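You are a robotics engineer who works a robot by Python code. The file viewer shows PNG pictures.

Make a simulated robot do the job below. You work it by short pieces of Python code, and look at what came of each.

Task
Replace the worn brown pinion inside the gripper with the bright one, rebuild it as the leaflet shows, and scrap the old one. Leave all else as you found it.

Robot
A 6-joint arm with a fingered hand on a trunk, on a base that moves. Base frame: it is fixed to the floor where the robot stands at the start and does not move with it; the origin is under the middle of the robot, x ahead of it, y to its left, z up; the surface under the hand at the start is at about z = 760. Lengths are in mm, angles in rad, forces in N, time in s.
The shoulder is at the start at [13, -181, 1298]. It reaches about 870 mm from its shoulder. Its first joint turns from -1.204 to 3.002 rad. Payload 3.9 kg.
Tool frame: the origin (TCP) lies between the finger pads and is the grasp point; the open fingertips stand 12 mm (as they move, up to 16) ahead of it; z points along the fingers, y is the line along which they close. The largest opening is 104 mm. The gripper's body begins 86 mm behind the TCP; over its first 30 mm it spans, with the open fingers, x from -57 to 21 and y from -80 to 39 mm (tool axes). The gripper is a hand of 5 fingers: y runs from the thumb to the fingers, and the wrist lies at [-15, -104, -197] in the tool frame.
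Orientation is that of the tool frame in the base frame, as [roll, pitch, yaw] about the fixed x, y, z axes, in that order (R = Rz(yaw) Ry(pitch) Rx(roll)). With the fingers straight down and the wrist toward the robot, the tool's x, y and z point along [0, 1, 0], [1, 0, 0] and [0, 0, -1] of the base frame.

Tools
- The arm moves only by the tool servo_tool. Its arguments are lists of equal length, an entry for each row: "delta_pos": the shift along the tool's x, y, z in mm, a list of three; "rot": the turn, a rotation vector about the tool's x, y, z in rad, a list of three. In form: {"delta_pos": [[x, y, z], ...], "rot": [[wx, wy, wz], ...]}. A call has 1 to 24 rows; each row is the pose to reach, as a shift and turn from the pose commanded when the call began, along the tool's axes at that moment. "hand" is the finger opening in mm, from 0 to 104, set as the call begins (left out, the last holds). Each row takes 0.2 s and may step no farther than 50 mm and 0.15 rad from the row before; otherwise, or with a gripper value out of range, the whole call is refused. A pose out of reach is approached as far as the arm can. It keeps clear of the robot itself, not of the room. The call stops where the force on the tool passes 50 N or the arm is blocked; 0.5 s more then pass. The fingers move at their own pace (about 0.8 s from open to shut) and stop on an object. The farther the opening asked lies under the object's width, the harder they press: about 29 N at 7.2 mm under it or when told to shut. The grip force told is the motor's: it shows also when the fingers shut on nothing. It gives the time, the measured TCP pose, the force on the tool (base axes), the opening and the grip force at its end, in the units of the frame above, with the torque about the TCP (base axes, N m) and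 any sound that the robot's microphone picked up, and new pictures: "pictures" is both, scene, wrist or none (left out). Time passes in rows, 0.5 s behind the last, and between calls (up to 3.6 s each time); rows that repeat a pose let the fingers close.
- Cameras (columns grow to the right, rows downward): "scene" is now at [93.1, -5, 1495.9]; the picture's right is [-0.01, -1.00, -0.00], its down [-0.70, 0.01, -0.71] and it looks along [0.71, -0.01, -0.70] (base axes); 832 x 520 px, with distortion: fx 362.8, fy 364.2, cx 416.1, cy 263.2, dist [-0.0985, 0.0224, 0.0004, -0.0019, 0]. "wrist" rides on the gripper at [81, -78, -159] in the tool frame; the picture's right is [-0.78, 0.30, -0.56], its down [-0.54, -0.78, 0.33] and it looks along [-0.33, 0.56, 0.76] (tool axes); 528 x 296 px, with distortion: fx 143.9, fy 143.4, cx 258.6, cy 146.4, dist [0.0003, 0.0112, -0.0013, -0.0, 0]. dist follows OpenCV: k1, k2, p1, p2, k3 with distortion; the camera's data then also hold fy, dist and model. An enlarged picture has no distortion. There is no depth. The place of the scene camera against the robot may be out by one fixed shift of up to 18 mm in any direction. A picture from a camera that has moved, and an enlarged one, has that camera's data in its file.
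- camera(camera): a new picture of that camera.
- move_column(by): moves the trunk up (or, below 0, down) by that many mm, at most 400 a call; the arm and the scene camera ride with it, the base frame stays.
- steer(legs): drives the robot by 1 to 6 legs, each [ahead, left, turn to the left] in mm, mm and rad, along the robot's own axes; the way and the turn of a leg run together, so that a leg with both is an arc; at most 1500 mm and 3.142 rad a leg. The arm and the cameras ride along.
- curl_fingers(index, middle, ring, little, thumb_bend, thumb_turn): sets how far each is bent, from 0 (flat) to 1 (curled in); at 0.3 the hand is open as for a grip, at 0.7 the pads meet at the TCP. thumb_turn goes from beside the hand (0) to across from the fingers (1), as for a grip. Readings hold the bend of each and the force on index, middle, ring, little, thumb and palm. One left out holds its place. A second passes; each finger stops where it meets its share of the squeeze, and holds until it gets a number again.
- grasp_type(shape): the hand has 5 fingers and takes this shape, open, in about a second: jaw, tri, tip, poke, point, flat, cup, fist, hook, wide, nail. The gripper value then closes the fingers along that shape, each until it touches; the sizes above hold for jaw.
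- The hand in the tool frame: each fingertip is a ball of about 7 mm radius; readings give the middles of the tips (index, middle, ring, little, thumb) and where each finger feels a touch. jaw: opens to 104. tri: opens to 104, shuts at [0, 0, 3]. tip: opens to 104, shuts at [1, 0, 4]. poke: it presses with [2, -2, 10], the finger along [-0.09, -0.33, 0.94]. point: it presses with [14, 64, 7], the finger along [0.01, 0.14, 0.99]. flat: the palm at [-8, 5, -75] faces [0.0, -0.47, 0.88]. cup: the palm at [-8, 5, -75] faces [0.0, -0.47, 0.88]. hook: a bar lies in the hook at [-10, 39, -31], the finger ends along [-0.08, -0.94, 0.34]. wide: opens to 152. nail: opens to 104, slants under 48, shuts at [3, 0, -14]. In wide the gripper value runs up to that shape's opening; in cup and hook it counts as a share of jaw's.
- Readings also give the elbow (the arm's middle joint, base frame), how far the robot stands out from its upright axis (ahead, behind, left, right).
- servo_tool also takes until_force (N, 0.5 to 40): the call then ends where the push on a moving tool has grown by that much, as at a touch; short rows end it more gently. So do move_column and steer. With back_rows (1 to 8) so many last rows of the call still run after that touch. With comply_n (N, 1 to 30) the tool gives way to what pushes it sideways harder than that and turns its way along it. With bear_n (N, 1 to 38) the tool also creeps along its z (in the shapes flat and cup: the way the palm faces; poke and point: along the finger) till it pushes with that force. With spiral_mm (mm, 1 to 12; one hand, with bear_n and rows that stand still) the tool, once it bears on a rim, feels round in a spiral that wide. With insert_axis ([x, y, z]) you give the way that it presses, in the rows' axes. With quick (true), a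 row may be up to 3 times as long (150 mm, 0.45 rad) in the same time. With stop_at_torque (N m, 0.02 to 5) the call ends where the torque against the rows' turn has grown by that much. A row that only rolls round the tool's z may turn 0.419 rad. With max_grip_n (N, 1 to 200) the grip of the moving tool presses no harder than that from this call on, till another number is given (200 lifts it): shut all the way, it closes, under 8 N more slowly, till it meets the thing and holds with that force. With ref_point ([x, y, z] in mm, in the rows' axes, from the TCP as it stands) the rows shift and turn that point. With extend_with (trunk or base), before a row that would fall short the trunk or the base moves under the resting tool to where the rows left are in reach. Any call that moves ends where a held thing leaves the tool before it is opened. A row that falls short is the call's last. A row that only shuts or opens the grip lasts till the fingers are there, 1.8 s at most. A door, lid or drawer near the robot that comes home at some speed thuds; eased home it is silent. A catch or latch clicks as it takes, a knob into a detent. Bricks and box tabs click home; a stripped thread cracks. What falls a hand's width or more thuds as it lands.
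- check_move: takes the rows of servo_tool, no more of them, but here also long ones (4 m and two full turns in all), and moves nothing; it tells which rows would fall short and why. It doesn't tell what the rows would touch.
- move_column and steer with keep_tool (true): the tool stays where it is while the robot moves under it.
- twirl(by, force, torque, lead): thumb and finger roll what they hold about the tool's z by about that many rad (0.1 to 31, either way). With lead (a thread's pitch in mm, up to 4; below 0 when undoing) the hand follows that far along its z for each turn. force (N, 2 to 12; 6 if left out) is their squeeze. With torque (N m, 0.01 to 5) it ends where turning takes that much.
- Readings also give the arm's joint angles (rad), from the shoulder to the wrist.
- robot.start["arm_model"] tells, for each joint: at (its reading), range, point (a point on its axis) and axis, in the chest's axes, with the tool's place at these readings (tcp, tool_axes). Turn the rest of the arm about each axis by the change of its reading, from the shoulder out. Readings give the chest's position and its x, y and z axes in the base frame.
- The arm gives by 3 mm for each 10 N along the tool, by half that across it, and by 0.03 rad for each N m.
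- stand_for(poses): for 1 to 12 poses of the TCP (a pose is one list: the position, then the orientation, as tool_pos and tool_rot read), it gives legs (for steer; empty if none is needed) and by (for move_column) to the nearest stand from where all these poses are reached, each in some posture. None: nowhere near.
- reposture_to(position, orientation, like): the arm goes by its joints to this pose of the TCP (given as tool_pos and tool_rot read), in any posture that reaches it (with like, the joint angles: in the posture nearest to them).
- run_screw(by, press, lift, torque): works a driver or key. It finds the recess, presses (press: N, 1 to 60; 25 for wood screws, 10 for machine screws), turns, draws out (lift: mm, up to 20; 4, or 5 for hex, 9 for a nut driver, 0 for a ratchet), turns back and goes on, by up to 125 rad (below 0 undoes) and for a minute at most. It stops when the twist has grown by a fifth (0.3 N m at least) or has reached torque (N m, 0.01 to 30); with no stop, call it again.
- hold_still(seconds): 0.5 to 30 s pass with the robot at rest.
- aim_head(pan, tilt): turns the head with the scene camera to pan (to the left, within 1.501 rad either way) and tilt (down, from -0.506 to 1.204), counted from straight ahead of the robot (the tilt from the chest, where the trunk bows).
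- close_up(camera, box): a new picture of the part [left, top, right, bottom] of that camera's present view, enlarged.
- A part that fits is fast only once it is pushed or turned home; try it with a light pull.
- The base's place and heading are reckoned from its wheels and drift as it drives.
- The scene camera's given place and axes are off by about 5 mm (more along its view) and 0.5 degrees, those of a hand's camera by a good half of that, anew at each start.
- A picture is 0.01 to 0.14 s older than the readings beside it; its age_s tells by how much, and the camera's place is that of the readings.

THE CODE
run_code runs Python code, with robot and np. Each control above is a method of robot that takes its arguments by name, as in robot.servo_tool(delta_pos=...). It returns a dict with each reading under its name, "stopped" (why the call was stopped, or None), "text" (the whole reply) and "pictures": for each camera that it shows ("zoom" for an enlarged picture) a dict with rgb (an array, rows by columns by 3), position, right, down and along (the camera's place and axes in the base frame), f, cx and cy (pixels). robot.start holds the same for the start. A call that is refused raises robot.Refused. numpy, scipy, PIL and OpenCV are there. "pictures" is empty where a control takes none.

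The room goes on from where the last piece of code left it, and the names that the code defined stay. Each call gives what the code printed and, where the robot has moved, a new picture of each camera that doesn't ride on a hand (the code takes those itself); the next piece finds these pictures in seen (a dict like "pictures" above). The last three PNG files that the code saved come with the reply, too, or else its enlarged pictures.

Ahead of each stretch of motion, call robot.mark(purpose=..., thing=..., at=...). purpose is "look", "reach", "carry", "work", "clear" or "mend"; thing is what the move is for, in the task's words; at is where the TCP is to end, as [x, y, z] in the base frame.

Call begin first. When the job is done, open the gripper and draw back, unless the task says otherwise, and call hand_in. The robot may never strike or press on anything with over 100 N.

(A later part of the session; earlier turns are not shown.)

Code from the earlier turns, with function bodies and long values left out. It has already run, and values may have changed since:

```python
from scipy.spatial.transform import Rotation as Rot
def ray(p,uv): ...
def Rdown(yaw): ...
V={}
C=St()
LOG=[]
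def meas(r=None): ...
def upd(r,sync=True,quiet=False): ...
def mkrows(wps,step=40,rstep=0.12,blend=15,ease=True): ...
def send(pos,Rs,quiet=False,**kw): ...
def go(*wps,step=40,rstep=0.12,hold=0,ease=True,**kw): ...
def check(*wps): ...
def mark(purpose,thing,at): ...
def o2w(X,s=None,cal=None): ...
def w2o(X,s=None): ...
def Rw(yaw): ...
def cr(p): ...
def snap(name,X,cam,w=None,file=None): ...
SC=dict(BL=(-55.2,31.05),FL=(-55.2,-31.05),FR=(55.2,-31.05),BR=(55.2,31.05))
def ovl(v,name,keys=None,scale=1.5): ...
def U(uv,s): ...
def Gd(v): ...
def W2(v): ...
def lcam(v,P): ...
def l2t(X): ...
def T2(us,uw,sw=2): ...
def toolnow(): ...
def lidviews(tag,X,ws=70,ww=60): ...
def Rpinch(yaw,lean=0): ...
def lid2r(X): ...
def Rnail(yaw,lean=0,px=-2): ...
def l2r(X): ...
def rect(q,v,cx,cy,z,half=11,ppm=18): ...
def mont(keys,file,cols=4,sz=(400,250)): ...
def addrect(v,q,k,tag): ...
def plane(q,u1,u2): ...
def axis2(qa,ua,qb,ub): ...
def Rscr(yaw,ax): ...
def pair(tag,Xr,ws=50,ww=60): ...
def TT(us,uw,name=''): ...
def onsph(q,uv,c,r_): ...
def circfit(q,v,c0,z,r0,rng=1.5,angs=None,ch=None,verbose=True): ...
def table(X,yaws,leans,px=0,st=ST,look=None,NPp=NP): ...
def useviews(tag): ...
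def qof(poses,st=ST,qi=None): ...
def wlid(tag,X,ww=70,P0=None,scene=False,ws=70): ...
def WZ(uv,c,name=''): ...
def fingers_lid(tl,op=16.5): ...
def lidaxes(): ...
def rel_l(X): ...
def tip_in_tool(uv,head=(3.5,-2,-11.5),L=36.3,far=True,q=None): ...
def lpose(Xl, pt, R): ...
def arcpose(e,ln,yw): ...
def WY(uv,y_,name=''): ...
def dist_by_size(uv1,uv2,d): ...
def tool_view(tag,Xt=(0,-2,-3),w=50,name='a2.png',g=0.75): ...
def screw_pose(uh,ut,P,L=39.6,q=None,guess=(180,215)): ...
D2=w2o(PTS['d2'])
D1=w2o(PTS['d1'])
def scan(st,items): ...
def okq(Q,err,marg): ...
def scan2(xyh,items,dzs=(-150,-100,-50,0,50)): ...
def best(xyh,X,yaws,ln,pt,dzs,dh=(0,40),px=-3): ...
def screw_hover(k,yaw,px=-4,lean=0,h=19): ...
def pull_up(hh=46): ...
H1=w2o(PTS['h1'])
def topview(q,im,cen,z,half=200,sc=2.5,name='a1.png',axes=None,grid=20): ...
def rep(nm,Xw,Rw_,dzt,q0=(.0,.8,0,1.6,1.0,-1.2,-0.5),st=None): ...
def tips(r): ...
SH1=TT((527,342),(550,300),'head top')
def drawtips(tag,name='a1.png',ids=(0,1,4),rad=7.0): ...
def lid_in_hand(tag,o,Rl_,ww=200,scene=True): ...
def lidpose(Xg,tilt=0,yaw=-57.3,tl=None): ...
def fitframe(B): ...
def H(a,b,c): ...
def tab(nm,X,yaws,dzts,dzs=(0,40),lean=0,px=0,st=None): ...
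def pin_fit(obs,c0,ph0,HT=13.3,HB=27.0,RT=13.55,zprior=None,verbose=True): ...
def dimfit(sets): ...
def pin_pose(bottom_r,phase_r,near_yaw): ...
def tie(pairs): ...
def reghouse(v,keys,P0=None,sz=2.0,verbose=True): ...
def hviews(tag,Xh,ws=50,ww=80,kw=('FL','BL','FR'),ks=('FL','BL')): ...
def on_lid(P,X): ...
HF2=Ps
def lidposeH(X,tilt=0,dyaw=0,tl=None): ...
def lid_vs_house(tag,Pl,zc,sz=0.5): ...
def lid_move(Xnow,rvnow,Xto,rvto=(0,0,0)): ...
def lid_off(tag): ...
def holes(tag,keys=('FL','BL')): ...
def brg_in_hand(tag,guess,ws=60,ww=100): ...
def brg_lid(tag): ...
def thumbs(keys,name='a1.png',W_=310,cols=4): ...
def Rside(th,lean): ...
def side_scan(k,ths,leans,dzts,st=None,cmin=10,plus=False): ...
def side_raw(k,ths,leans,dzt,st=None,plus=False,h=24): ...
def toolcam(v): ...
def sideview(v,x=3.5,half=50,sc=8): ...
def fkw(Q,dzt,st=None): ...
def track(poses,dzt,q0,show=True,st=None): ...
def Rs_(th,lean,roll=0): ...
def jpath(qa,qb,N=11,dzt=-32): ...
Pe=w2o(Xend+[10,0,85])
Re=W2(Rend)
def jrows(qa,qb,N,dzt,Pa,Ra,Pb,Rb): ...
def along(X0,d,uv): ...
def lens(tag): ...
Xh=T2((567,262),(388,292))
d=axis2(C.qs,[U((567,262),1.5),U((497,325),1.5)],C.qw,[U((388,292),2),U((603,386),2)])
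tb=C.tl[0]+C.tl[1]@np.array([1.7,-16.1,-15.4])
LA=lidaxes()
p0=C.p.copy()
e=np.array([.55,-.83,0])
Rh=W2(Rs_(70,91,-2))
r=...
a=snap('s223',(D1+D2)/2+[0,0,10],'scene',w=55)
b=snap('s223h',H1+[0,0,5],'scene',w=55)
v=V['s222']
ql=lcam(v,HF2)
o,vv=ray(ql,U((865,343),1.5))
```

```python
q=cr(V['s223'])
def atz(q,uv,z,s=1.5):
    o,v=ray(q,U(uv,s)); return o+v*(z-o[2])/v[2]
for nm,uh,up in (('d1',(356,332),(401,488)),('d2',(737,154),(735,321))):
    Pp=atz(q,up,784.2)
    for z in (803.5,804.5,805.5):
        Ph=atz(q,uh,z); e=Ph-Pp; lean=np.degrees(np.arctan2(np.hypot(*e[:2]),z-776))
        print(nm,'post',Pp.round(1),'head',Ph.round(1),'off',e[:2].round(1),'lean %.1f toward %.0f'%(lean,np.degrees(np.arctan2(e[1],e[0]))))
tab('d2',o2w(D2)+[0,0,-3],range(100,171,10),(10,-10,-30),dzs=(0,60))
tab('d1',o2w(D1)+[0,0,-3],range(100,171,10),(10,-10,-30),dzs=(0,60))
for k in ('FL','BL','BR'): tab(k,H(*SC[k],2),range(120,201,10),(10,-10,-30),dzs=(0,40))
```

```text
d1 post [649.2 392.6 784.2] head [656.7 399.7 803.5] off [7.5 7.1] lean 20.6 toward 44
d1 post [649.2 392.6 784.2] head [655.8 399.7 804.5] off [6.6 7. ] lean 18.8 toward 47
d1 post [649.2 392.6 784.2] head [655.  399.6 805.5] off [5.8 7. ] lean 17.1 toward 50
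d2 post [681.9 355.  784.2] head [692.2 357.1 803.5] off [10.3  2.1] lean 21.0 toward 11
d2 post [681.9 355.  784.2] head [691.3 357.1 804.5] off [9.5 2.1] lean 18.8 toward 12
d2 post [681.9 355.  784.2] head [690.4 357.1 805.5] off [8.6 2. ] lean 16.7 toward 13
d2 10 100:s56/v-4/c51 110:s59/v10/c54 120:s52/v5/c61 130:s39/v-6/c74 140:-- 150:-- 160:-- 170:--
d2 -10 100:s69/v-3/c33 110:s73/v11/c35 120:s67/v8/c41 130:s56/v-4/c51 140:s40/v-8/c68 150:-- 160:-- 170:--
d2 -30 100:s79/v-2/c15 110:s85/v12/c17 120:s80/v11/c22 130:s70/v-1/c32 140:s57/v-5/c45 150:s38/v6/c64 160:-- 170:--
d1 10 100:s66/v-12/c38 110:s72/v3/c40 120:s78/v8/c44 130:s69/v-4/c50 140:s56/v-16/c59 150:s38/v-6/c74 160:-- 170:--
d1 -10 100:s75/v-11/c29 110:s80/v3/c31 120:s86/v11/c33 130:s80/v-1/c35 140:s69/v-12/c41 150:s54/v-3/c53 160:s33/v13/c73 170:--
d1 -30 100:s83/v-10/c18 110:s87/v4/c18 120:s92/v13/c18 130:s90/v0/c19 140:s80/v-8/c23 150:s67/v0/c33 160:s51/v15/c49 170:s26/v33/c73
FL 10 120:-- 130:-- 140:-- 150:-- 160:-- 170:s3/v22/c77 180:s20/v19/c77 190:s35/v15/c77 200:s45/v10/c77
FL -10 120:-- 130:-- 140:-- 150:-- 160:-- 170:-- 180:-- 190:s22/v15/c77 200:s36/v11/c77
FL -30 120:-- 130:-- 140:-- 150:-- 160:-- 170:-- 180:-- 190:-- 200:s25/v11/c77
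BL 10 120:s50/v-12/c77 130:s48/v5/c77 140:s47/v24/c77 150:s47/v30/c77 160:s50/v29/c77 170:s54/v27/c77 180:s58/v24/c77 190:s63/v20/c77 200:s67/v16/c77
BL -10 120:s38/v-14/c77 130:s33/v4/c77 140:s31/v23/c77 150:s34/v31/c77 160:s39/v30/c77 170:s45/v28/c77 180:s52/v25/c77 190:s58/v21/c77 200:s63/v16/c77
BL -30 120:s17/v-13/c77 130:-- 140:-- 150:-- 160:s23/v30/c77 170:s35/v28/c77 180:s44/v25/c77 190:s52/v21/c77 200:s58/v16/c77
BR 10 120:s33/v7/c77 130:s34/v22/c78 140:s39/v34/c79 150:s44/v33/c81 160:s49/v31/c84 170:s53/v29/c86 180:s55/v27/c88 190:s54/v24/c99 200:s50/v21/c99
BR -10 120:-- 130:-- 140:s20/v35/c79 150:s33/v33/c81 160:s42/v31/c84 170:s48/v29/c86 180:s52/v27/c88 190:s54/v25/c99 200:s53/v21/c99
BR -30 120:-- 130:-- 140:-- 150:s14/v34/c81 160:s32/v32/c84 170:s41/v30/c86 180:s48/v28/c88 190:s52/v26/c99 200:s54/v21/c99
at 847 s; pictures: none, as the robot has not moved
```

```python
seen_=set()
for shp in ('tri','tip','jaw'):
  for e in sorted([e for e in LOG if e.get('shape')==shp],key=lambda e:e['grip_width']):
    k=(shp,round(e['grip_width']/2))
    if k in seen_ or e['grip_width']>50: continue
    seen_.add(k); print(shp,e['grip_width'],e['grasp_force'],e['bend'],e['fingertips'],e.get('touch'))
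print()
for e in sorted([e for e in LOG if e.get('shape')=='nail'],key=lambda e:e['grip_width']):
    k=('n',round(e['grip_width']/3))
    if k in seen_ or e['grip_width']>50: continue
    seen_.add(k); print('nail',e['grip_width'],e['fingertips'])
```

```text
tri 4.5 10.6 [0.68, 0.69, 1.0, 1.0, 0.69, 1.0] [[9.5, 8.9, 4.2], [-8.8, 9.9, 3.0], [-25.5, -6.0, -62.8], [-37.7, -7.1, -69.4], [0.0, -8.9, 3.1]] [[5.8, 6.1, 3.7], [-4.6, 5.1, 2.7], None, None, [-1.9, -4.6, 3.1]]
tri 5.1 12.3 [0.69, 0.69, 1.0, 1.0, 0.69, 1.0] [[9.7, 8.7, 4.0], [-8.8, 9.9, 3.0], [-25.3, -4.4, -66.5], [-37.2, -5.1, -69.3], [-0.3, -8.9, 3.0]] [[6.1, 5.8, 4.0], [-5.8, 6.5, 4.2], None, None, [0.5, -4.1, 3.0]]
tri 17.8 7.0 [0.62, 0.64, 1.0, 1.0, 0.62, 1.0] [[8.1, 16.1, 4.7], [-9.9, 15.0, 4.5], [-24.8, -6.1, -63.4], [-37.1, -6.4, -69.6], [0.2, -19.7, 3.2]] [[7.7, 12.0, 3.4], [-5.2, 11.4, 3.6], None, None, [-0.5, -13.6, 2.8]]
tri 20.3 5.8 [0.63, 0.64, 0.96, 0.98, 0.61, 1.0] [[9.1, 16.6, 4.1], [-9.9, 15.0, 4.5], [-25.4, -6.5, -57.1], [-35.2, -7.8, -64.5], [0.2, -19.7, 3.2]] [[6.9, 11.9, 4.4], [-4.8, 10.9, 3.5], None, None, [-0.5, -13.1, 3.1]]
tri 23.0 21.0 [0.56, 0.66, 1.0, 1.0, 0.62, 1.0] [[9.5, 24.5, 4.9], [-8.3, 14.2, 2.1], [-24.9, -4.5, -66.4], [-37.2, -3.9, -71.2], [-1.0, -17.0, 0.9]] [[8.0, 20.8, 4.5], [-3.7, 12.6, 1.6], None, None, [-1.6, -12.1, 2.4]]
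tri 26.9 0.2 [0.6, 0.59, 0.95, 0.96, 0.6, 1.0] [[9.2, 21.4, 3.9], [-9.1, 21.3, 3.4], [-25.5, -7.4, -55.6], [-35.8, -7.6, -62.0], [0.8, -21.9, 3.0]] None
tri 27.4 18.2 [0.6, 0.6, 1.0, 1.0, 0.58, 1.0] [[7.9, 19.8, 4.1], [-8.9, 20.8, 4.0], [-25.6, -3.7, -64.3], [-38.0, -5.2, -69.9], [-0.8, -23.0, 3.3]] [[8.1, 16.2, 3.7], [-8.9, 15.2, 3.0], None, None, [-0.7, -18.5, 3.3]]
tri 31.4 0.1 [0.58, 0.58, 0.95, 0.96, 0.58, 1.0] [[8.0, 22.7, 4.1], [-9.6, 23.0, 4.3], [-25.0, -7.8, -56.0], [-36.9, -7.7, -62.1], [0.0, -24.5, 2.9]] None
tri 33.1 0.1 [0.58, 0.57, 0.95, 0.96, 0.58, 1.0] [[9.2, 23.3, 3.6], [-8.7, 23.3, 4.2], [-24.7, -6.9, -55.6], [-36.0, -8.5, -61.9], [-0.4, -25.1, 3.2]] None
tri 36.7 0.0 [0.56, 0.56, 0.95, 0.96, 0.56, 1.0] [[8.6, 23.8, 4.1], [-8.5, 24.6, 3.7], [-25.0, -6.6, -56.4], [-37.2, -8.3, -62.3], [-0.2, -25.8, 2.9]] None
tri 37.2 0.0 [0.56, 0.56, 0.95, 0.96, 0.55, 1.0] [[8.0, 26.2, 4.2], [-9.4, 26.2, 4.0], [-24.6, -7.1, -54.2], [-36.3, -7.6, -61.0], [0.1, -27.5, 3.7]] None
tri 39.3 0.0 [0.55, 0.54, 0.95, 0.96, 0.55, 1.0] [[9.0, 26.6, 3.5], [-9.0, 27.5, 4.5], [-24.9, -6.6, -55.7], [-35.8, -7.5, -61.4], [0.2, -27.1, 3.6]] None
tri 43.8 0.1 [0.53, 0.53, 0.95, 0.96, 0.53, 1.0] [[8.3, 29.4, 3.9], [-8.6, 28.8, 3.4], [-25.3, -6.7, -55.5], [-36.2, -7.7, -61.2], [-0.2, -29.7, 2.5]] None
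tri 45.6 0.2 [0.52, 0.52, 0.95, 0.96, 0.52, 1.0] [[8.6, 29.5, 3.9], [-7.7, 29.8, 4.3], [-24.9, -7.1, -55.9], [-37.7, -7.8, -62.4], [-0.3, -32.0, 2.5]] None
tri 48.5 0.1 [0.52, 0.52, 0.95, 0.96, 0.5, 1.0] [[8.8, 31.3, 4.4], [-9.3, 31.2, 2.9], [-25.3, -6.7, -55.5], [-36.1, -8.6, -61.9], [0.2, -32.5, 2.4]] None
tip 0.0 1.5 [0.7, 0.93, 0.95, 0.97, 0.69, 1.0] [[2.2, 4.1, 4.0], [-8.8, -3.9, -46.9], [-25.1, -7.1, -55.7], [-36.2, -8.1, -61.8], [0.5, -9.1, 2.7]] None
tip 4.8 3.0 [0.68, 0.97, 0.98, 0.99, 0.68, 1.0] [[1.4, 8.9, 4.0], [-8.7, -2.9, -53.4], [-25.2, -6.0, -59.7], [-35.7, -7.1, -66.4], [0.2, -10.8, 3.1]] [[1.4, 4.9, 4.7], None, None, None, [0.2, -6.8, 6.2]]
tip 19.8 0.1 [0.61, 0.93, 0.95, 0.96, 0.62, 1.0] [[-0.4, 16.7, 3.9], [-9.0, -3.1, -47.7], [-25.1, -7.1, -55.7], [-36.2, -8.1, -61.8], [-0.5, -19.0, 3.3]] None
tip 21.1 0.0 [0.61, 0.93, 0.95, 0.96, 0.62, 1.0] [[-0.4, 16.7, 3.9], [-9.0, -3.1, -47.7], [-25.1, -7.1, -55.7], [-36.2, -8.1, -61.8], [-0.5, -19.0, 3.3]] [[-4.5, 18.2, 11.0], None, None, None, None]
tip 23.9 0.1 [0.61, 0.93, 0.95, 0.96, 0.6, 1.0] [[0.2, 17.9, 3.8], [-8.8, -3.9, -46.9], [-25.3, -7.6, -55.4], [-37.8, -8.2, -62.2], [-0.6, -19.3, 3.2]] None
jaw 12.9 12.3 [0.66, 0.73, 0.71, 0.45, 0.65, 1.0] [[5.1, 14.2, 2.4], [-9.6, -3.2, 1.4], [-28.3, 4.4, 0.6], [-43.4, 41.2, -12.1], [2.3, -5.5, -0.5]] [None, [-14.2, -2.8, 5.5], [-23.1, 0.7, 2.4], None, None]
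jaw 20.9 29.0 [0.53, 0.54, 0.64, 0.63, 0.68, 0.99] [[5.6, 29.0, 3.9], [-12.6, 26.9, 5.8], [-26.9, 15.6, 0.1], [-43.3, 18.2, -12.5], [4.4, -21.9, 5.6]] [[6.0, 25.2, 3.9], [-11.3, 21.7, 5.9], [-21.6, 16.4, 1.9], None, [3.6, -17.7, 5.4]]
jaw 21.1 28.9 [0.53, 0.54, 0.63, 0.63, 0.68, 0.99] [[5.6, 29.0, 3.9], [-11.9, 27.0, 5.6], [-27.2, 16.7, 1.0], [-43.3, 18.2, -12.5], [4.0, -22.4, 4.8]] [[6.3, 24.7, 3.8], [-11.2, 23.3, 6.7], [-21.8, 16.9, 2.9], None, [4.6, -17.6, 5.0]]
jaw 28.1 28.7 [0.57, 0.54, 0.64, 0.62, 0.58, 1.0] [[6.4, 24.1, 4.3], [-11.2, 26.6, 4.9], [-27.5, 15.8, -0.8], [-42.6, 19.2, -12.7], [-4.9, -24.8, 2.0]] [[6.3, 20.3, 4.5], [-11.1, 23.0, 4.5], [-21.9, 14.9, -0.2], None, [-4.4, -21.2, 2.1]]
jaw 29.2 28.9 [0.56, 0.56, 0.63, 0.62, 0.56, 1.0] [[5.9, 25.5, 4.2], [-11.0, 25.3, 3.9], [-27.0, 16.9, -0.4], [-42.6, 19.2, -12.7], [0.4, -25.8, 2.8]] [[6.5, 20.7, 4.2], [-10.8, 20.9, 4.2], [-22.3, 18.5, -1.1], None, [0.3, -20.8, 2.4]]
jaw 32.7 11.7 [0.54, 0.58, 0.64, 0.62, 0.57, 0.94] [[4.1, 27.1, 5.2], [-11.4, 23.3, 3.6], [-26.8, 15.3, 0.0], [-42.6, 19.2, -12.7], [12.9, -23.4, 2.3]] [[4.7, 22.1, 4.8], [-9.8, 18.3, 4.5], None, None, [11.0, -18.9, 1.5]]
jaw 33.3 13.1 [0.54, 0.58, 0.64, 0.62, 0.57, 0.94] [[3.7, 27.0, 3.5], [-11.4, 23.3, 3.6], [-26.8, 15.3, 0.0], [-42.6, 19.2, -12.7], [12.9, -23.4, 2.3]] [[5.4, 23.7, 4.4], [-9.4, 17.7, 4.8], None, None, [12.1, -19.8, 2.0]]

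nail 0.0 [[4.1, 4.4, -14.4], [-7.6, -2.3, -57.5], [-25.5, -5.3, -63.8], [-37.7, -6.2, -69.0], [3.4, -8.3, -15.6]]
nail 1.7 [[3.9, 5.7, -13.6], [-7.9, -2.2, -57.9], [-26.1, -3.7, -64.9], [-37.5, -6.0, -70.1], [3.9, -10.3, -16.1]]
nail 4.7 [[4.3, 8.8, -13.9], [-7.8, -4.1, -54.7], [-25.3, -7.2, -62.6], [-36.1, -7.4, -67.8], [2.4, -11.4, -17.1]]
nail 14.1 [[3.1, 13.5, -14.1], [-7.6, -3.6, -46.4], [-25.3, -7.7, -55.1], [-35.5, -8.8, -61.7], [3.7, -14.5, -15.1]]
nail 16.6 [[3.2, 15.9, -13.9], [-8.0, -4.3, -47.5], [-25.5, -7.3, -56.1], [-36.0, -8.1, -62.0], [3.4, -15.5, -14.4]]
nail 19.7 [[2.7, 16.5, -14.6], [-9.2, -3.1, -59.4], [-25.9, -4.1, -65.7], [-37.0, -6.4, -71.7], [2.2, -18.9, -14.8]]
nail 25.3 [[2.6, 18.0, -14.3], [-9.1, -4.5, -47.7], [-25.1, -7.1, -56.4], [-36.0, -8.5, -61.9], [1.8, -20.2, -14.7]]
nail 26.8 [[2.7, 20.1, -13.5], [-9.0, -4.0, -47.0], [-25.1, -6.8, -55.5], [-36.0, -8.5, -61.9], [1.9, -20.9, -14.9]]
nail 30.3 [[1.8, 21.9, -14.1], [-8.9, -4.2, -46.9], [-25.2, -6.5, -55.3], [-36.2, -8.1, -61.5], [2.2, -23.2, -15.9]]
nail 31.6 [[2.3, 23.0, -14.5], [-9.2, -3.7, -48.1], [-24.9, -7.3, -55.5], [-37.3, -7.5, -61.6], [1.9, -23.4, -14.7]]
nail 36.7 [[1.4, 23.4, -15.1], [-9.2, -3.9, -46.4], [-24.9, -6.6, -55.7], [-35.8, -7.5, -61.4], [0.4, -25.4, -15.1]]
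nail 40.7 [[0.3, 26.1, -14.4], [-9.3, -3.5, -48.4], [-24.7, -7.5, -57.3], [-37.0, -7.7, -63.0], [1.0, -29.7, -14.1]]
at 847 s; pictures: none, as the robot has not moved
```

```python
for i,e in enumerate(LOG):
    if e.get('shape')=='tri' and e['grip_width']<8:
        for j in range(i-2,i+3):
            f=LOG[j]; print(j,f['time_s'],f['tool_pos'],np.round(np.degrees(f['tool_rot'])),f['grip_width'],f['grasp_force'],f['finger forces'])
        print()
```

```text
22 38.7 [466.4, 111.7, 871.3] [180.   0. 112.] 33.9 0.0 [0.1, 0.0, 0.0, 0.0, 0.0, 0.0]
23 40.7 [467.7, 114.4, 865.6] [180.   0. 112.] 37.2 0.0 [0.1, 0.0, 0.0, 0.0, 0.1, 0.0]
24 42.6 [466.5, 112.5, 869.0] [180.   0. 112.] 5.4 12.3 [7.2, 15.7, 0.1, 0.0, 22.6, 0.0]
25 43.8 [463.7, 111.5, 875.3] [180.   0. 112.] 39.3 0.0 [0.0, 0.0, 0.0, 0.0, 0.0, 0.0]
26 44.7 [463.9, 111.4, 875.5] [180.   0. 112.] 90.6 0.1 [0.0, 0.0, 0.0, 0.0, 0.0, 0.1]

225 729.1 [476.8, 96.4, 871.7] [-180.    0.  126.] 24.2 0.0 [0.0, 0.0, 0.0, 0.0, 0.1, 0.0]
226 730.1 [476.2, 97.1, 864.8] [-180.    0.  126.] 24.2 0.1 [0.0, 0.0, 0.0, 0.0, 0.1, 0.0]
227 732.1 [476.1, 95.1, 864.2] [-180.    0.  126.] 4.5 10.6 [5.5, 3.2, 0.0, 0.1, 9.1, 0.0]
228 733.3 [476.5, 94.1, 873.9] [-180.    0.  126.] 4.5 12.1 [8.2, 5.2, 0.1, 0.1, 10.8, 0.1]
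229 735.1 [476.4, 93.5, 917.5] [-180.    0.  126.] 4.5 11.9 [8.0, 5.7, 0.0, 0.0, 10.7, 0.0]

226 730.1 [476.2, 97.1, 864.8] [-180.    0.  126.] 24.2 0.1 [0.0, 0.0, 0.0, 0.0, 0.1, 0.0]
227 732.1 [476.1, 95.1, 864.2] [-180.    0.  126.] 4.5 10.6 [5.5, 3.2, 0.0, 0.1, 9.1, 0.0]
228 733.3 [476.5, 94.1, 873.9] [-180.    0.  126.] 4.5 12.1 [8.2, 5.2, 0.1, 0.1, 10.8, 0.1]
229 735.1 [476.4, 93.5, 917.5] [-180.    0.  126.] 4.5 11.9 [8.0, 5.7, 0.0, 0.0, 10.7, 0.0]
230 737.7 [692.8, 121.3, 915.9] [180.   0. 110.] 5.0 12.2 [7.6, 5.4, 0.1, 0.1, 10.9, 0.0]

227 732.1 [476.1, 95.1, 864.2] [-180.    0.  126.] 4.5 10.6 [5.5, 3.2, 0.0, 0.1, 9.1, 0.0]
228 733.3 [476.5, 94.1, 873.9] [-180.    0.  126.] 4.5 12.1 [8.2, 5.2, 0.1, 0.1, 10.8, 0.1]
229 735.1 [476.4, 93.5, 917.5] [-180.    0.  126.] 4.5 11.9 [8.0, 5.7, 0.0, 0.0, 10.7, 0.0]
230 737.7 [692.8, 121.3, 915.9] [180.   0. 110.] 5.0 12.2 [7.6, 5.4, 0.1, 0.1, 10.9, 0.0]
231 739.6 [693.0, 119.4, 802.7] [180.   0. 110.] 5.1 12.3 [9.0, 5.6, 0.0, 0.0, 11.0, 0.0]

228 733.3 [476.5, 94.1, 873.9] [-180.    0.  126.] 4.5 12.1 [8.2, 5.2, 0.1, 0.1, 10.8, 0.1]
229 735.1 [476.4, 93.5, 917.5] [-180.    0.  126.] 4.5 11.9 [8.0, 5.7, 0.0, 0.0, 10.7, 0.0]
230 737.7 [692.8, 121.3, 915.9] [180.   0. 110.] 5.0 12.2 [7.6, 5.4, 0.1, 0.1, 10.9, 0.0]
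231 739.6 [693.0, 119.4, 802.7] [180.   0. 110.] 5.1 12.3 [9.0, 5.6, 0.0, 0.0, 11.0, 0.0]
232 741.4 [692.8, 122.0, 788.2] [180.   0. 110.] 5.2 12.1 [8.8, 6.1, 0.1, 0.0, 10.9, 0.0]

229 735.1 [476.4, 93.5, 917.5] [-180.    0.  126.] 4.5 11.9 [8.0, 5.7, 0.0, 0.0, 10.7, 0.0]
230 737.7 [692.8, 121.3, 915.9] [180.   0. 110.] 5.0 12.2 [7.6, 5.4, 0.1, 0.1, 10.9, 0.0]
231 739.6 [693.0, 119.4, 802.7] [180.   0. 110.] 5.1 12.3 [9.0, 5.6, 0.0, 0.0, 11.0, 0.0]
232 741.4 [692.8, 122.0, 788.2] [180.   0. 110.] 5.2 12.1 [8.8, 6.1, 0.1, 0.0, 10.9, 0.0]
233 742.8 [692.7, 121.9, 787.8] [180.   0. 110.] 33.2 0.0 [0.0, 0.0, 0.0, 0.0, 0.1, 0.0]

230 737.7 [692.8, 121.3, 915.9] [180.   0. 110.] 5.0 12.2 [7.6, 5.4, 0.1, 0.1, 10.9, 0.0]
231 739.6 [693.0, 119.4, 802.7] [180.   0. 110.] 5.1 12.3 [9.0, 5.6, 0.0, 0.0, 11.0, 0.0]
232 741.4 [692.8, 122.0, 788.2] [180.   0. 110.] 5.2 12.1 [8.8, 6.1, 0.1, 0.0, 10.9, 0.0]
233 742.8 [692.7, 121.9, 787.8] [180.   0. 110.] 33.2 0.0 [0.0, 0.0, 0.0, 0.0, 0.1, 0.0]
234 745.0 [767.5, 254.3, 814.7] [180.   0.  98.] 26.9 0.2 [0.1, 0.0, 0.0, 0.1, 0.0, 0.1]

235 745.9 [766.8, 255.7, 801.2] [180.   0.  98.] 26.9 0.0 [0.0, 0.0, 0.0, 0.1, 0.0, 0.1]
236 747.1 [767.0, 256.2, 794.4] [180.   0.  98.] 26.9 0.1 [0.0, 0.0, 0.0, 0.1, 0.1, 0.1]
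237 748.4 [766.6, 255.8, 795.0] [180.   0.  98.] 4.8 12.3 [5.0, 5.8, 0.0, 0.0, 9.2, 0.0]
238 749.8 [753.8, 250.1, 825.2] [180.   0.  98.] 5.0 12.6 [5.7, 5.9, 0.0, 0.1, 10.4, 0.0]
239 751.8 [753.9, 249.0, 935.3] [180.   0.  98.] 4.6 11.7 [5.6, 5.9, 0.1, 0.0, 10.2, 0.0]

236 747.1 [767.0, 256.2, 794.4] [180.   0.  98.] 26.9 0.1 [0.0, 0.0, 0.0, 0.1, 0.1, 0.1]
237 748.4 [766.6, 255.8, 795.0] [180.   0.  98.] 4.8 12.3 [5.0, 5.8, 0.0, 0.0, 9.2, 0.0]
238 749.8 [753.8, 250.1, 825.2] [180.   0.  98.] 5.0 12.6 [5.7, 5.9, 0.0, 0.1, 10.4, 0.0]
239 751.8 [753.9, 249.0, 935.3] [180.   0.  98.] 4.6 11.7 [5.6, 5.9, 0.1, 0.0, 10.2, 0.0]
240 755.0 [478.8, 93.5, 892.4] [177.  -1. 118.] 4.9 12.2 [6.1, 6.1, 0.1, 0.0, 10.4, 0.1]

237 748.4 [766.6, 255.8, 795.0] [180.   0.  98.] 4.8 12.3 [5.0, 5.8, 0.0, 0.0, 9.2, 0.0]
238 749.8 [753.8, 250.1, 825.2] [180.   0.  98.] 5.0 12.6 [5.7, 5.9, 0.0, 0.1, 10.4, 0.0]
239 751.8 [753.9, 249.0, 935.3] [180.   0.  98.] 4.6 11.7 [5.6, 5.9, 0.1, 0.0, 10.2, 0.0]
240 755.0 [478.8, 93.5, 892.4] [177.  -1. 118.] 4.9 12.2 [6.1, 6.1, 0.1, 0.0, 10.4, 0.1]
241 755.8 [475.4, 95.9, 882.1] [176.  -1. 118.] 4.9 12.4 [6.1, 6.1, 0.0, 0.1, 10.4, 0.0]

238 749.8 [753.8, 250.1, 825.2] [180.   0.  98.] 5.0 12.6 [5.7, 5.9, 0.0, 0.1, 10.4, 0.0]
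239 751.8 [753.9, 249.0, 935.3] [180.   0.  98.] 4.6 11.7 [5.6, 5.9, 0.1, 0.0, 10.2, 0.0]
240 755.0 [478.8, 93.5, 892.4] [177.  -1. 118.] 4.9 12.2 [6.1, 6.1, 0.1, 0.0, 10.4, 0.1]
241 755.8 [475.4, 95.9, 882.1] [176.  -1. 118.] 4.9 12.4 [6.1, 6.1, 0.0, 0.1, 10.4, 0.0]
242 757.8 [475.5, 96.0, 874.7] [176.  -1. 118.] 4.9 11.9 [6.6, 7.0, 0.0, 0.0, 10.8, 0.0]

239 751.8 [753.9, 249.0, 935.3] [180.   0.  98.] 4.6 11.7 [5.6, 5.9, 0.1, 0.0, 10.2, 0.0]
240 755.0 [478.8, 93.5, 892.4] [177.  -1. 118.] 4.9 12.2 [6.1, 6.1, 0.1, 0.0, 10.4, 0.1]
241 755.8 [475.4, 95.9, 882.1] [176.  -1. 118.] 4.9 12.4 [6.1, 6.1, 0.0, 0.1, 10.4, 0.0]
242 757.8 [475.5, 96.0, 874.7] [176.  -1. 118.] 4.9 11.9 [6.6, 7.0, 0.0, 0.0, 10.8, 0.0]
243 759.1 [476.0, 95.7, 874.2] [175.  -1. 118.] 5.2 11.9 [8.3, 8.7, 0.1, 0.0, 11.4, 0.0]

240 755.0 [478.8, 93.5, 892.4] [177.  -1. 118.] 4.9 12.2 [6.1, 6.1, 0.1, 0.0, 10.4, 0.1]
241 755.8 [475.4, 95.9, 882.1] [176.  -1. 118.] 4.9 12.4 [6.1, 6.1, 0.0, 0.1, 10.4, 0.0]
242 757.8 [475.5, 96.0, 874.7] [176.  -1. 118.] 4.9 11.9 [6.6, 7.0, 0.0, 0.0, 10.8, 0.0]
243 759.1 [476.0, 95.7, 874.2] [175.  -1. 118.] 5.2 11.9 [8.3, 8.7, 0.1, 0.0, 11.4, 0.0]
244 761.5 [476.7, 94.6, 863.2] [175.  -1. 119.] 5.9 12.1 [8.2, 8.8, 0.1, 0.0, 11.8, 0.0]

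241 755.8 [475.4, 95.9, 882.1] [176.  -1. 118.] 4.9 12.4 [6.1, 6.1, 0.0, 0.1, 10.4, 0.0]
242 757.8 [475.5, 96.0, 874.7] [176.  -1. 118.] 4.9 11.9 [6.6, 7.0, 0.0, 0.0, 10.8, 0.0]
243 759.1 [476.0, 95.7, 874.2] [175.  -1. 118.] 5.2 11.9 [8.3, 8.7, 0.1, 0.0, 11.4, 0.0]
244 761.5 [476.7, 94.6, 863.2] [175.  -1. 119.] 5.9 12.1 [8.2, 8.8, 0.1, 0.0, 11.8, 0.0]
245 762.3 [475.3, 94.2, 862.2] [175.  -1. 109.] 6.0 11.9 [8.4, 8.9, 0.0, 0.0, 11.0, 0.0]

242 757.8 [475.5, 96.0, 874.7] [176.  -1. 118.] 4.9 11.9 [6.6, 7.0, 0.0, 0.0, 10.8, 0.0]
243 759.1 [476.0, 95.7, 874.2] [175.  -1. 118.] 5.2 11.9 [8.3, 8.7, 0.1, 0.0, 11.4, 0.0]
244 761.5 [476.7, 94.6, 863.2] [175.  -1. 119.] 5.9 12.1 [8.2, 8.8, 0.1, 0.0, 11.8, 0.0]
245 762.3 [475.3, 94.2, 862.2] [175.  -1. 109.] 6.0 11.9 [8.4, 8.9, 0.0, 0.0, 11.0, 0.0]
246 764.3 [474.1, 93.5, 863.8] [175.  -1. 109.] 31.5 0.1 [0.0, 0.0, 0.1, 0.1, 0.1, 0.1]

243 759.1 [476.0, 95.7, 874.2] [175.  -1. 118.] 5.2 11.9 [8.3, 8.7, 0.1, 0.0, 11.4, 0.0]
244 761.5 [476.7, 94.6, 863.2] [175.  -1. 119.] 5.9 12.1 [8.2, 8.8, 0.1, 0.0, 11.8, 0.0]
245 762.3 [475.3, 94.2, 862.2] [175.  -1. 109.] 6.0 11.9 [8.4, 8.9, 0.0, 0.0, 11.0, 0.0]
246 764.3 [474.1, 93.5, 863.8] [175.  -1. 109.] 31.5 0.1 [0.0, 0.0, 0.1, 0.1, 0.1, 0.1]
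247 764.8 [474.2, 94.2, 888.1] [175.  -1. 109.] 31.5 0.1 [0.0, 0.0, 0.0, 0.1, 0.1, 0.1]
at 847 s; pictures: none, as the robot has not moved
```

```python
GC=np.array([0,1.5,3.4])   # centre of the three-tip grip
Rd=Rw(116); Pd2=np.r_[D2[:2],802.0]-Rd@GC; print(Pd2)
q0_=np.array(C.r['joint angles'])
qd=rep('d2 hover',o2w(Pd2+[-15,-25,95]),Rdown(116),10,q0=[.3,.6,0,1.3,.5,-1.2,0])
rep('d2',o2w(Pd2),Rdown(116),10,q0=qd)
jpath(q0_,qd,dzt=10)
qm=rep('mid',(590,170,960),Rdown(128),10,q0=[.1,1,0,1.8,1.2,-1.1,0]); jpath(q0_,qm,dzt=10)
```

```text
[680.55 354.15 805.4 ]
d2 hover 10 err 0.0 marg 0.50 sv 106 vis 21 [ 0.56  0.1   0.    1.31  0.14 -1.21 -0.07] {'A': 81}
d2       10 err 0.0 marg 0.45 sv 73 vis 15 [ 0.65  0.05  0.    0.85  0.1  -0.84 -0.1 ] {'A': 59}
0.0 [485.  64. 954.] z [0.35 0.93 0.01] x [-0.03  0.    1.  ] low 894 wr [365. -54. 935.] {'grip': 61}
0.1 [516.  78. 923.] z [ 0.42  0.89 -0.16] x [-0.04  0.2   0.98] low 878 wr [387. -33. 925.] {'grip': 29}
0.2 [545.  94. 894.] z [ 0.47  0.82 -0.33] x [-0.03  0.39  0.92] low 866 wr [411.  -8. 917.] {'grip': 0}
0.3 [572. 113. 869.] z [ 0.48  0.73 -0.48] x [0.   0.55 0.84] low 851 wr [436.  21. 912.] {'grip': -17}
0.4 [595. 137. 848.] z [ 0.45  0.64 -0.62] x [0.03 0.69 0.73] low 835 wr [462.  54. 912.] {'grip': -17}
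0.5 [615. 166. 834.] z [ 0.4   0.54 -0.74] x [0.04 0.8  0.6 ] low 826 wr [488.  90. 918.] {'grip': -11}
0.6 [631. 198. 828.] z [ 0.33  0.44 -0.84] x [0.02 0.88 0.47] low 825 wr [514. 130. 930.] {'grip': 0}
0.7 [642. 235. 831.] z [ 0.24  0.33 -0.91] x [-0.04  0.94  0.33] low 832 wr [537. 173. 950.] {'grip': 32}
0.8 [648. 273. 844.] z [ 0.14  0.23 -0.96] x [-0.14  0.97  0.2 ] low 849 wr [559. 216. 977.] {'grip': 78}
0.9 [649. 312. 867.] z [ 0.06  0.11 -0.99] x [-0.28  0.96  0.09] low 876 wr [ 576.  261. 1012.] {'A': 75}
1.0 [645. 350. 900.] z [ 0.  0. -1.] x [-0.44  0.9   0.  ] low 908 wr [ 587.  305. 1054.] {'A': 81}
mid      10 err 0.0 marg 0.74 sv 71 vis 16 [ 0.21  0.76  0.    1.76  0.87 -1.27 -0.11] {}
0.0 [485.  64. 954.] z [0.35 0.93 0.01] x [-0.03  0.    1.  ] low 894 wr [365. -54. 935.] {'grip': 61}
0.1 [519.  77. 939.] z [ 0.4   0.9  -0.16] x [-0.04  0.19  0.98] low 894 wr [393. -36. 941.] {'grip': 38}
0.2 [548.  90. 926.] z [ 0.42  0.85 -0.32] x [-0.02  0.36  0.93] low 897 wr [419. -18. 949.] {'grip': 27}
0.3 [571. 103. 916.] z [ 0.41  0.78 -0.47] x [-0.01  0.52  0.85] low 897 wr [443.  -0. 960.] {'grip': 30}
0.4 [588. 116. 909.] z [ 0.37  0.7  -0.61] x [-0.01  0.67  0.75] low 895 wr [466.  18. 974.] {'grip': 44}
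0.5 [600. 128. 906.] z [ 0.31  0.6  -0.74] x [-0.04  0.78  0.62] low 897 wr [485.  36. 991.] {'grip': 60}
0.6 [606. 140. 908.] z [ 0.24  0.5  -0.83] x [-0.1   0.87  0.49] low 903 wr [ 503.   53. 1010.] {'grip': 80}
0.7 [608. 151. 914.] z [ 0.16  0.38 -0.91] x [-0.19  0.92  0.35] low 914 wr [ 517.   70. 1032.] {}
0.8 [605. 160. 925.] z [ 0.09  0.26 -0.96] x [-0.32  0.92  0.22] low 929 wr [ 529.   86. 1057.] {}
0.9 [599. 166. 940.] z [ 0.03  0.13 -0.99] x [-0.46  0.88  0.1 ] low 948 wr [ 537.  101. 1084.] {}
1.0 [590. 170. 960.] z [ 0.  0. -1.] x [-0.62  0.79 -0.  ] low 968 wr [ 543.  114. 1113.] {}
at 847 s; pictures: none, as the robot has not moved
```

```python
mark('reach','second screw',Pd2+[0,0,24])
r=robot.grasp_type(shape='tri'); upd(r,sync=False)
Pm_=w2o(np.array([590,175,960.])); Rm_=Rw(128)
rows=jrows(q0_,qm,17,10,C.p,C.R,Pm_,Rm_)
p_keep,R_keep=C.p.copy(),C.R.copy(); C.p,C.R=rows[-1]
pos2,Rs2=mkrows([(Pd2+[-18,-35,85],Rw(118)),(Pd2+[0,0,24],Rd)],44,0.12,ease=False); C.p,C.R=p_keep,R_keep
pos=[a[0] for a in rows]+list(pos2); Rs=[a[1] for a in rows]+list(Rs2); print(len(pos))
print(max(np.linalg.norm(a-b) for a,b in zip([C.p]+pos[:-1],pos)),max(Rot.from_matrix(a.T@b).magnitude() for a,b in zip([C.R]+Rs[:-1],Rs)))
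t=check(*list(zip(pos,Rs))[:24])
if 'every row' in t and len(pos)<=24:
    r=send(pos,Rs,hand=30,max_grip_n=8); print(r['joint angles'])
    pair('224',np.r_[D2[:2],805.],ws=55,ww=70)
```

```text
t 847.6 pos [493.7  44.9 953.9] rpy [  58.73  -87.78 -171.49] F [0.2, 0.1, 0.0] M [-0.04, 0.02, -0.01] w 95.2 gf 0.0 ff [0.0, 0.0, 0.1, 0.1, 0.1, 0.0] stop None
   > stops so far: 2
23
43.164570409589004 0.1362188531780921
every row is in reach
t 853.7 pos [679.7 353.8 828.1] rpy [-179.97   -0.34  114.42] F [0.1, 0.1, -0.1] M [0.0, 0.04, 0.02] w 30.4 gf 0.1 ff [0.1, 0.0, 0.1, 0.1, 0.1, 0.0] stop None
   > joints allow a turn about the tool's z of: [0.0, -0.524]
   > stops so far: 2
[0.654, 0.264, 0.0, 0.82, -2.745, 0.864, 2.836]
at 854 s; pictures: scene, a1.png, a2.png
```

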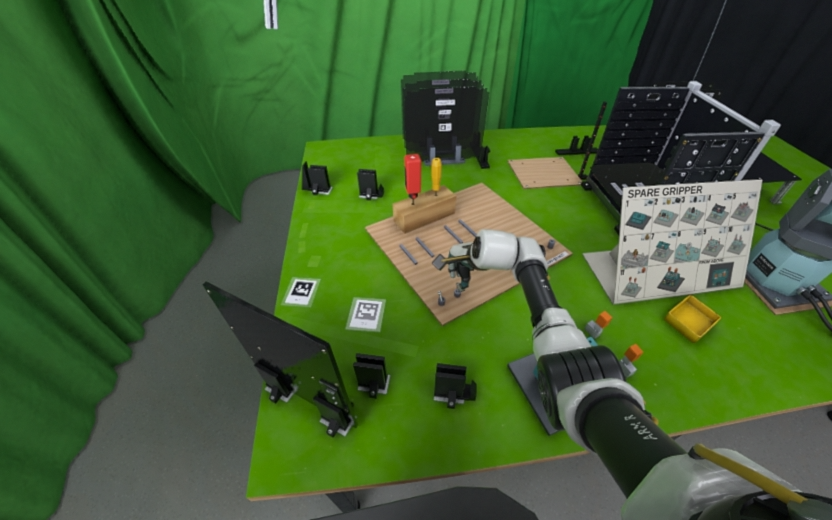

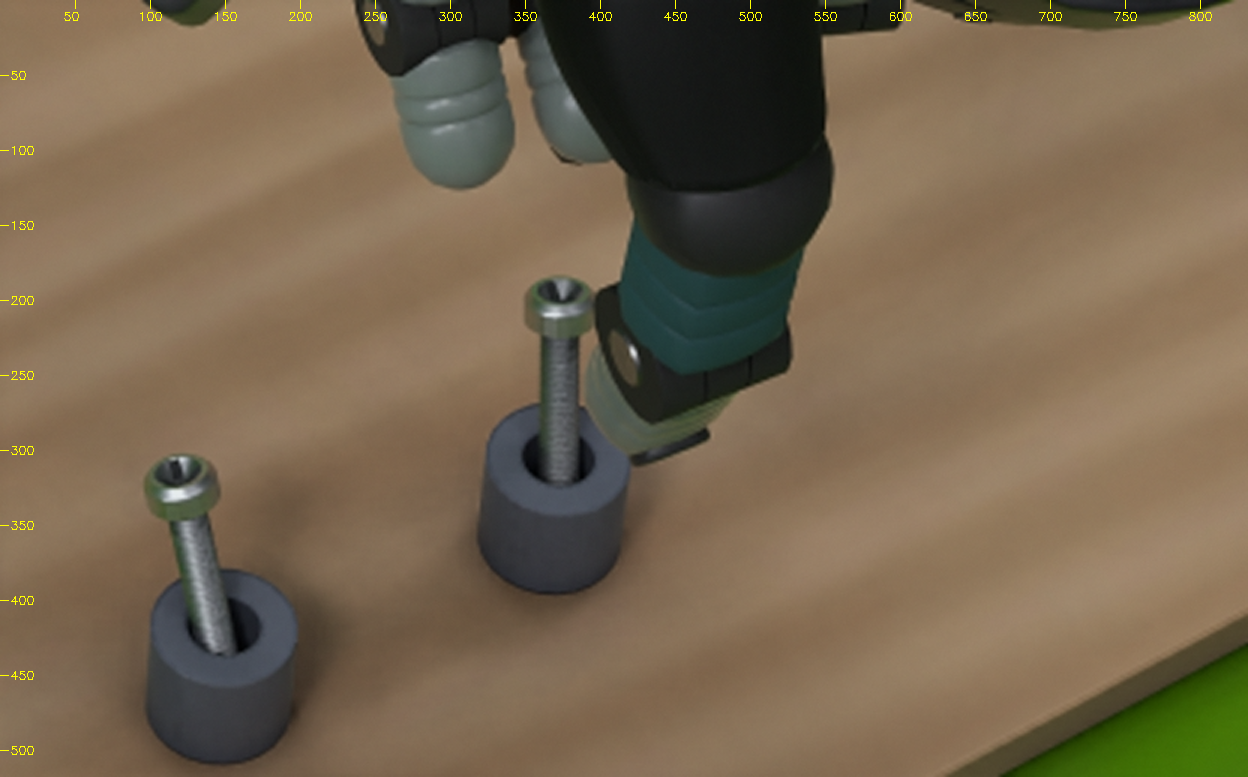

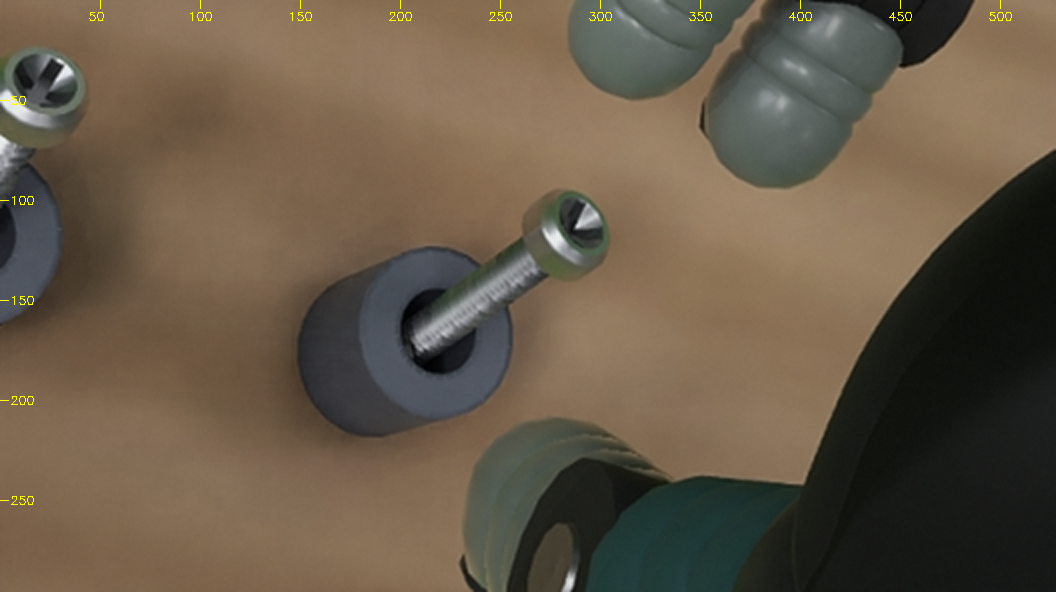

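```python
Xp=TT((559,457),(437,331),'post'); Xh=TT((561,291),(581,222),'head top')
print([ (j['range']) for j in robot.start['arm_model']['joints']] if 'joints' in robot.start['arm_model'] else robot.start['arm_model'])
qf=np.array(C.r['joint angles'])
rep('d2 grip',o2w(Pd2),Rdown(118),10,q0=qf)
for k in ('BR','BL','FL'):
    for yw in (130,150,170,190):
        for dz in (10,):
            rep('%s %d'%(k,yw),H(*SC[k],25),Rdown(yw),dz,q0=[0,.9,0,1.6,-1.9,1.1,2.4])
for yw in (110,120,130,140): rep('d1 %d'%yw,o2w(np.r_[D1[:2],805]),Rdown(yw),10,q0=qf)
```

```text
post [683.1 354.9 783.3] tool [-1.4  2.  45.7] err 0.1
head top [693.  356.9 803.1] tool [-3.5 11.7 25.9] err 0.2
{'at': [0.20839, 0.28815, 0.0, 1.96542, 0.25831, -1.5043, 0.10873], 'range': [[-1.15192, 2.96706], [-0.40143, 2.56563], [0.0, 0.0], [0.03491, 2.51327], [-2.86234, 2.86234], [-2.00713, 2.00713], [-3.00197, 3.00197]], 'point': [[39.2, -108.2, 1.4], [39.2, -177.9, 1.5], [58.9, -206.3, -91.5], [134.2, -272.7, -302.4], [231.1, -269.9, -272.4], [406.8, -308.4, -154.3], [440.3, -308.6, -197.9]], 'axis': [[0.0, -1.0, 0.0026], [-0.9783, -0.0005, -0.2074], [0.0, 0.0, 0.0], [-0.059, -0.958, 0.2805], [0.8266, 0.1107, 0.5517], [0.086, -0.9938, 0.0705], [0.6099, -0.0035, -0.7925]], 'slides': [False, False, False, False, False, False, False], 'tcp': [513.2, -294.3, -350.6], 'tool_axes': [[0.0, 1.0, -0.0043], [0.9999, 0.0, 0.0101], [0.0101, -0.0043, -0.9999]]}
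d2 grip  10 err 0.0 marg 0.17 sv 54 vis 12 [ 0.67  0.26  0.    0.7  -2.69  0.77  2.74] {'A': 87}
BR 130   10 err 0.0 marg 0.62 sv 53 vis 26 [-0.25  1.12  0.    1.37 -1.51  0.69  2.38] {}
BR 150   10 err 0.0 marg 1.01 sv 59 vis 34 [-0.08  1.03  0.    1.2  -1.42  0.99  1.9 ] {}
BR 170   10 err 0.0 marg 0.68 sv 59 vis 30 [ 0.13  0.94  0.    1.01 -1.51  1.32  1.54] {}
BR 190   10 err 0.0 marg 0.39 sv 55 vis 26 [ 0.34  0.86  0.    0.81 -1.71  1.62  1.2 ] {}
BL 130   10 err 0.0 marg 0.09 sv 52 vis 4 [-0.3   1.09  0.    1.72 -1.95  0.69  2.91] {}
BL 150   10 err 0.0 marg 0.72 sv 63 vis 32 [-0.22  1.01  0.    1.58 -1.65  0.86  2.28] {}
BL 170   10 err 0.0 marg 0.85 sv 70 vis 29 [-0.07  0.92  0.    1.44 -1.59  1.16  1.86] {}
BL 190   10 err 0.0 marg 0.53 sv 74 vis 21 [ 0.1   0.83  0.    1.29 -1.66  1.47  1.53] {}
FL 130   10 err 74.7 marg 0.00 sv 6 vis 23 [-0.76  1.59  0.    1.83 -1.97  0.19  3.  ] {}
FL 150   10 err 0.0 marg 0.41 sv 9 vis 28 [-0.74  1.39  0.    1.74 -1.1   0.36  2.04] {}
FL 170   10 err 0.0 marg 0.71 sv 40 vis 24 [-0.44  1.17  0.    1.6  -1.27  0.86  1.77] {}
FL 190   10 err 0.0 marg 0.74 sv 57 vis 16 [-0.21  1.02  0.    1.47 -1.42  1.27  1.51] {}
d1 110   10 err 23.5 marg 0.00 sv 72 vis 10 [ 0.56  0.17  0.    0.96 -2.86  0.87  3.  ] {'A': 61}
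d1 120   10 err 0.0 marg 0.08 sv 67 vis 12 [ 0.58  0.2   0.    0.88 -2.78  0.84  2.82] {'A': 62}
d1 130   10 err 0.0 marg 0.26 sv 61 vis -1 [ 0.62  0.21  0.    0.78 -2.61  0.84  2.54] {'A': 69}
d1 140   10 err 0.0 marg 0.41 sv 53 vis -12 [ 0.67  0.23  0.    0.66 -2.46  0.86  2.26] {'A': 78}
at 854 s; pictures: none, as the robot has not moved
```

```python
p_,R_=meas(); p0=C.p.copy(); Rn=Rw(118)
dz=(p_[2]-804.8)
A=p0+C.R@np.array([-.8,1.0,0])-[0,0,dz]; B=p0+C.R@np.array([-.1,-1.8,0])-[0,0,dz]
mark('reach','second screw',B)
r=go((A,Rn),step=9,until_force=3)
pair('225',np.r_[D2[:2],803.],ws=40,ww=55)
```

```text
t 855.1 pos [680.3 355.5 806. ] rpy [179.97  -0.29 116.14] F [-0.6, -0.2, 0.9] M [-0.01, -0.02, -0.02] w 30.4 gf 0.0 ff [0.0, 0.1, 0.0, 0.0, 0.0, 0.0] stop None
   > joints allow a turn about the tool's z of: [0.175, -0.349]
   > stops so far: 2
at 855 s; pictures: scene, a1.png, a2.png
```

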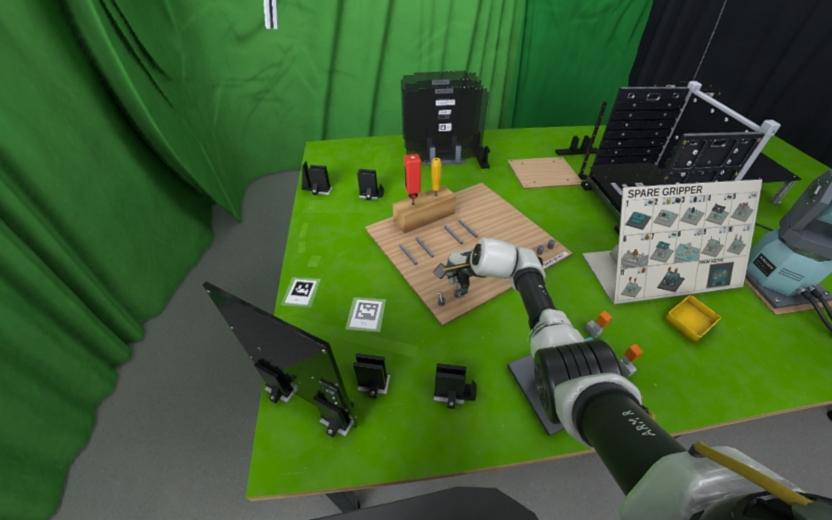

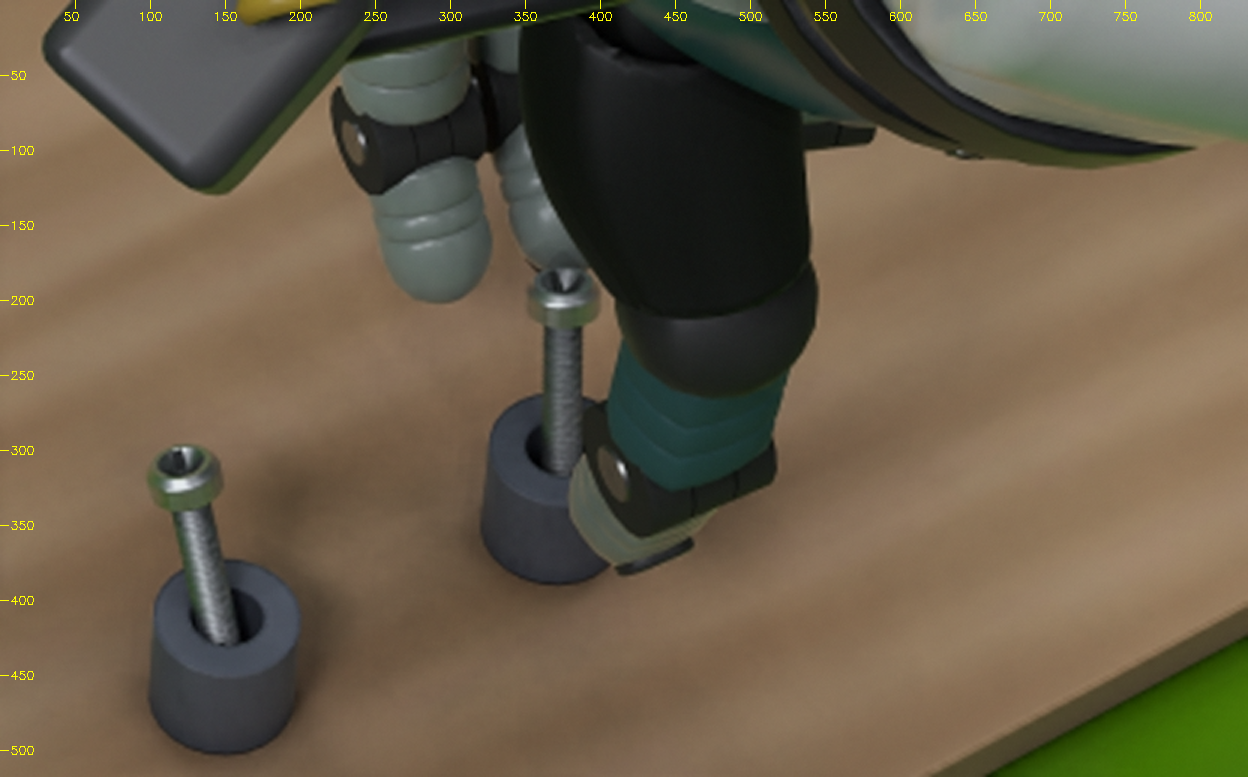

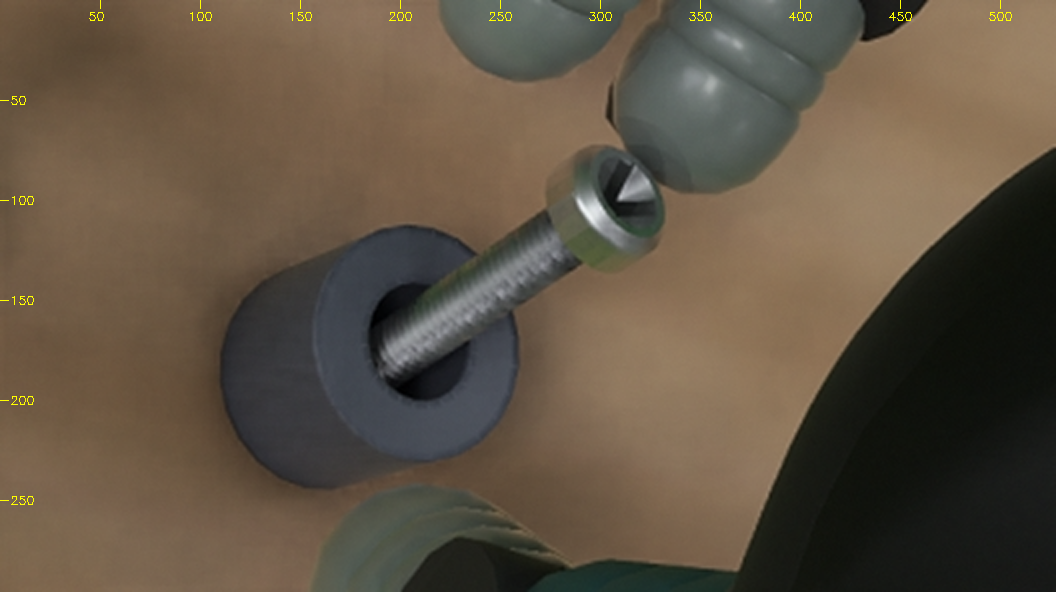

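```python
Xp=TT((562,447),(418,341),'post'); Xh=TT((565,282),(631,196),'head top')
def wz(uv,z):
    o,v=ray(C.qw,U(uv,2)); X=o+v*(z-o[2])/v[2]; print(X.round(1),'tool',l2t(X).round(1)); return X
wz((418,341),784.2); wz((631,196),804.0); print(C.tl[0], C.p, C.r['fingertips'])
from numpy.linalg import norm
print('apparent post top width',norm(wz((415,226),784.2)-wz((420,461),784.2)))
```

```text
post [684.  354.6 782.9] tool [-1.7  1.  22.8] err 0.6
head top [691.8 356.6 805.1] tool [-3.3  9.   0.6] err 0.8
[683.8 354.3 784.2] tool [-1.8  0.7 21.5]
[693.6 355.9 804. ] tool [-4.7 10.2  1.7]
[682.36 355.56 805.7 ] [681.78 353.83 806.1 ] [[9.2, 20.4, 4.3], [-9.2, 21.5, 4.0], [-24.9, -6.4, -54.1], [-36.0, -7.4, -61.6], [0.5, -23.2, 3.0]]
[689.4 361.2 784.2] tool [ 1.8  8.7 21.5]
[678.  347.5 784.2] tool [-5.4 -7.5 21.5]
apparent post top width 17.815497527068718
at 855 s; pictures: none, as the robot has not moved
```

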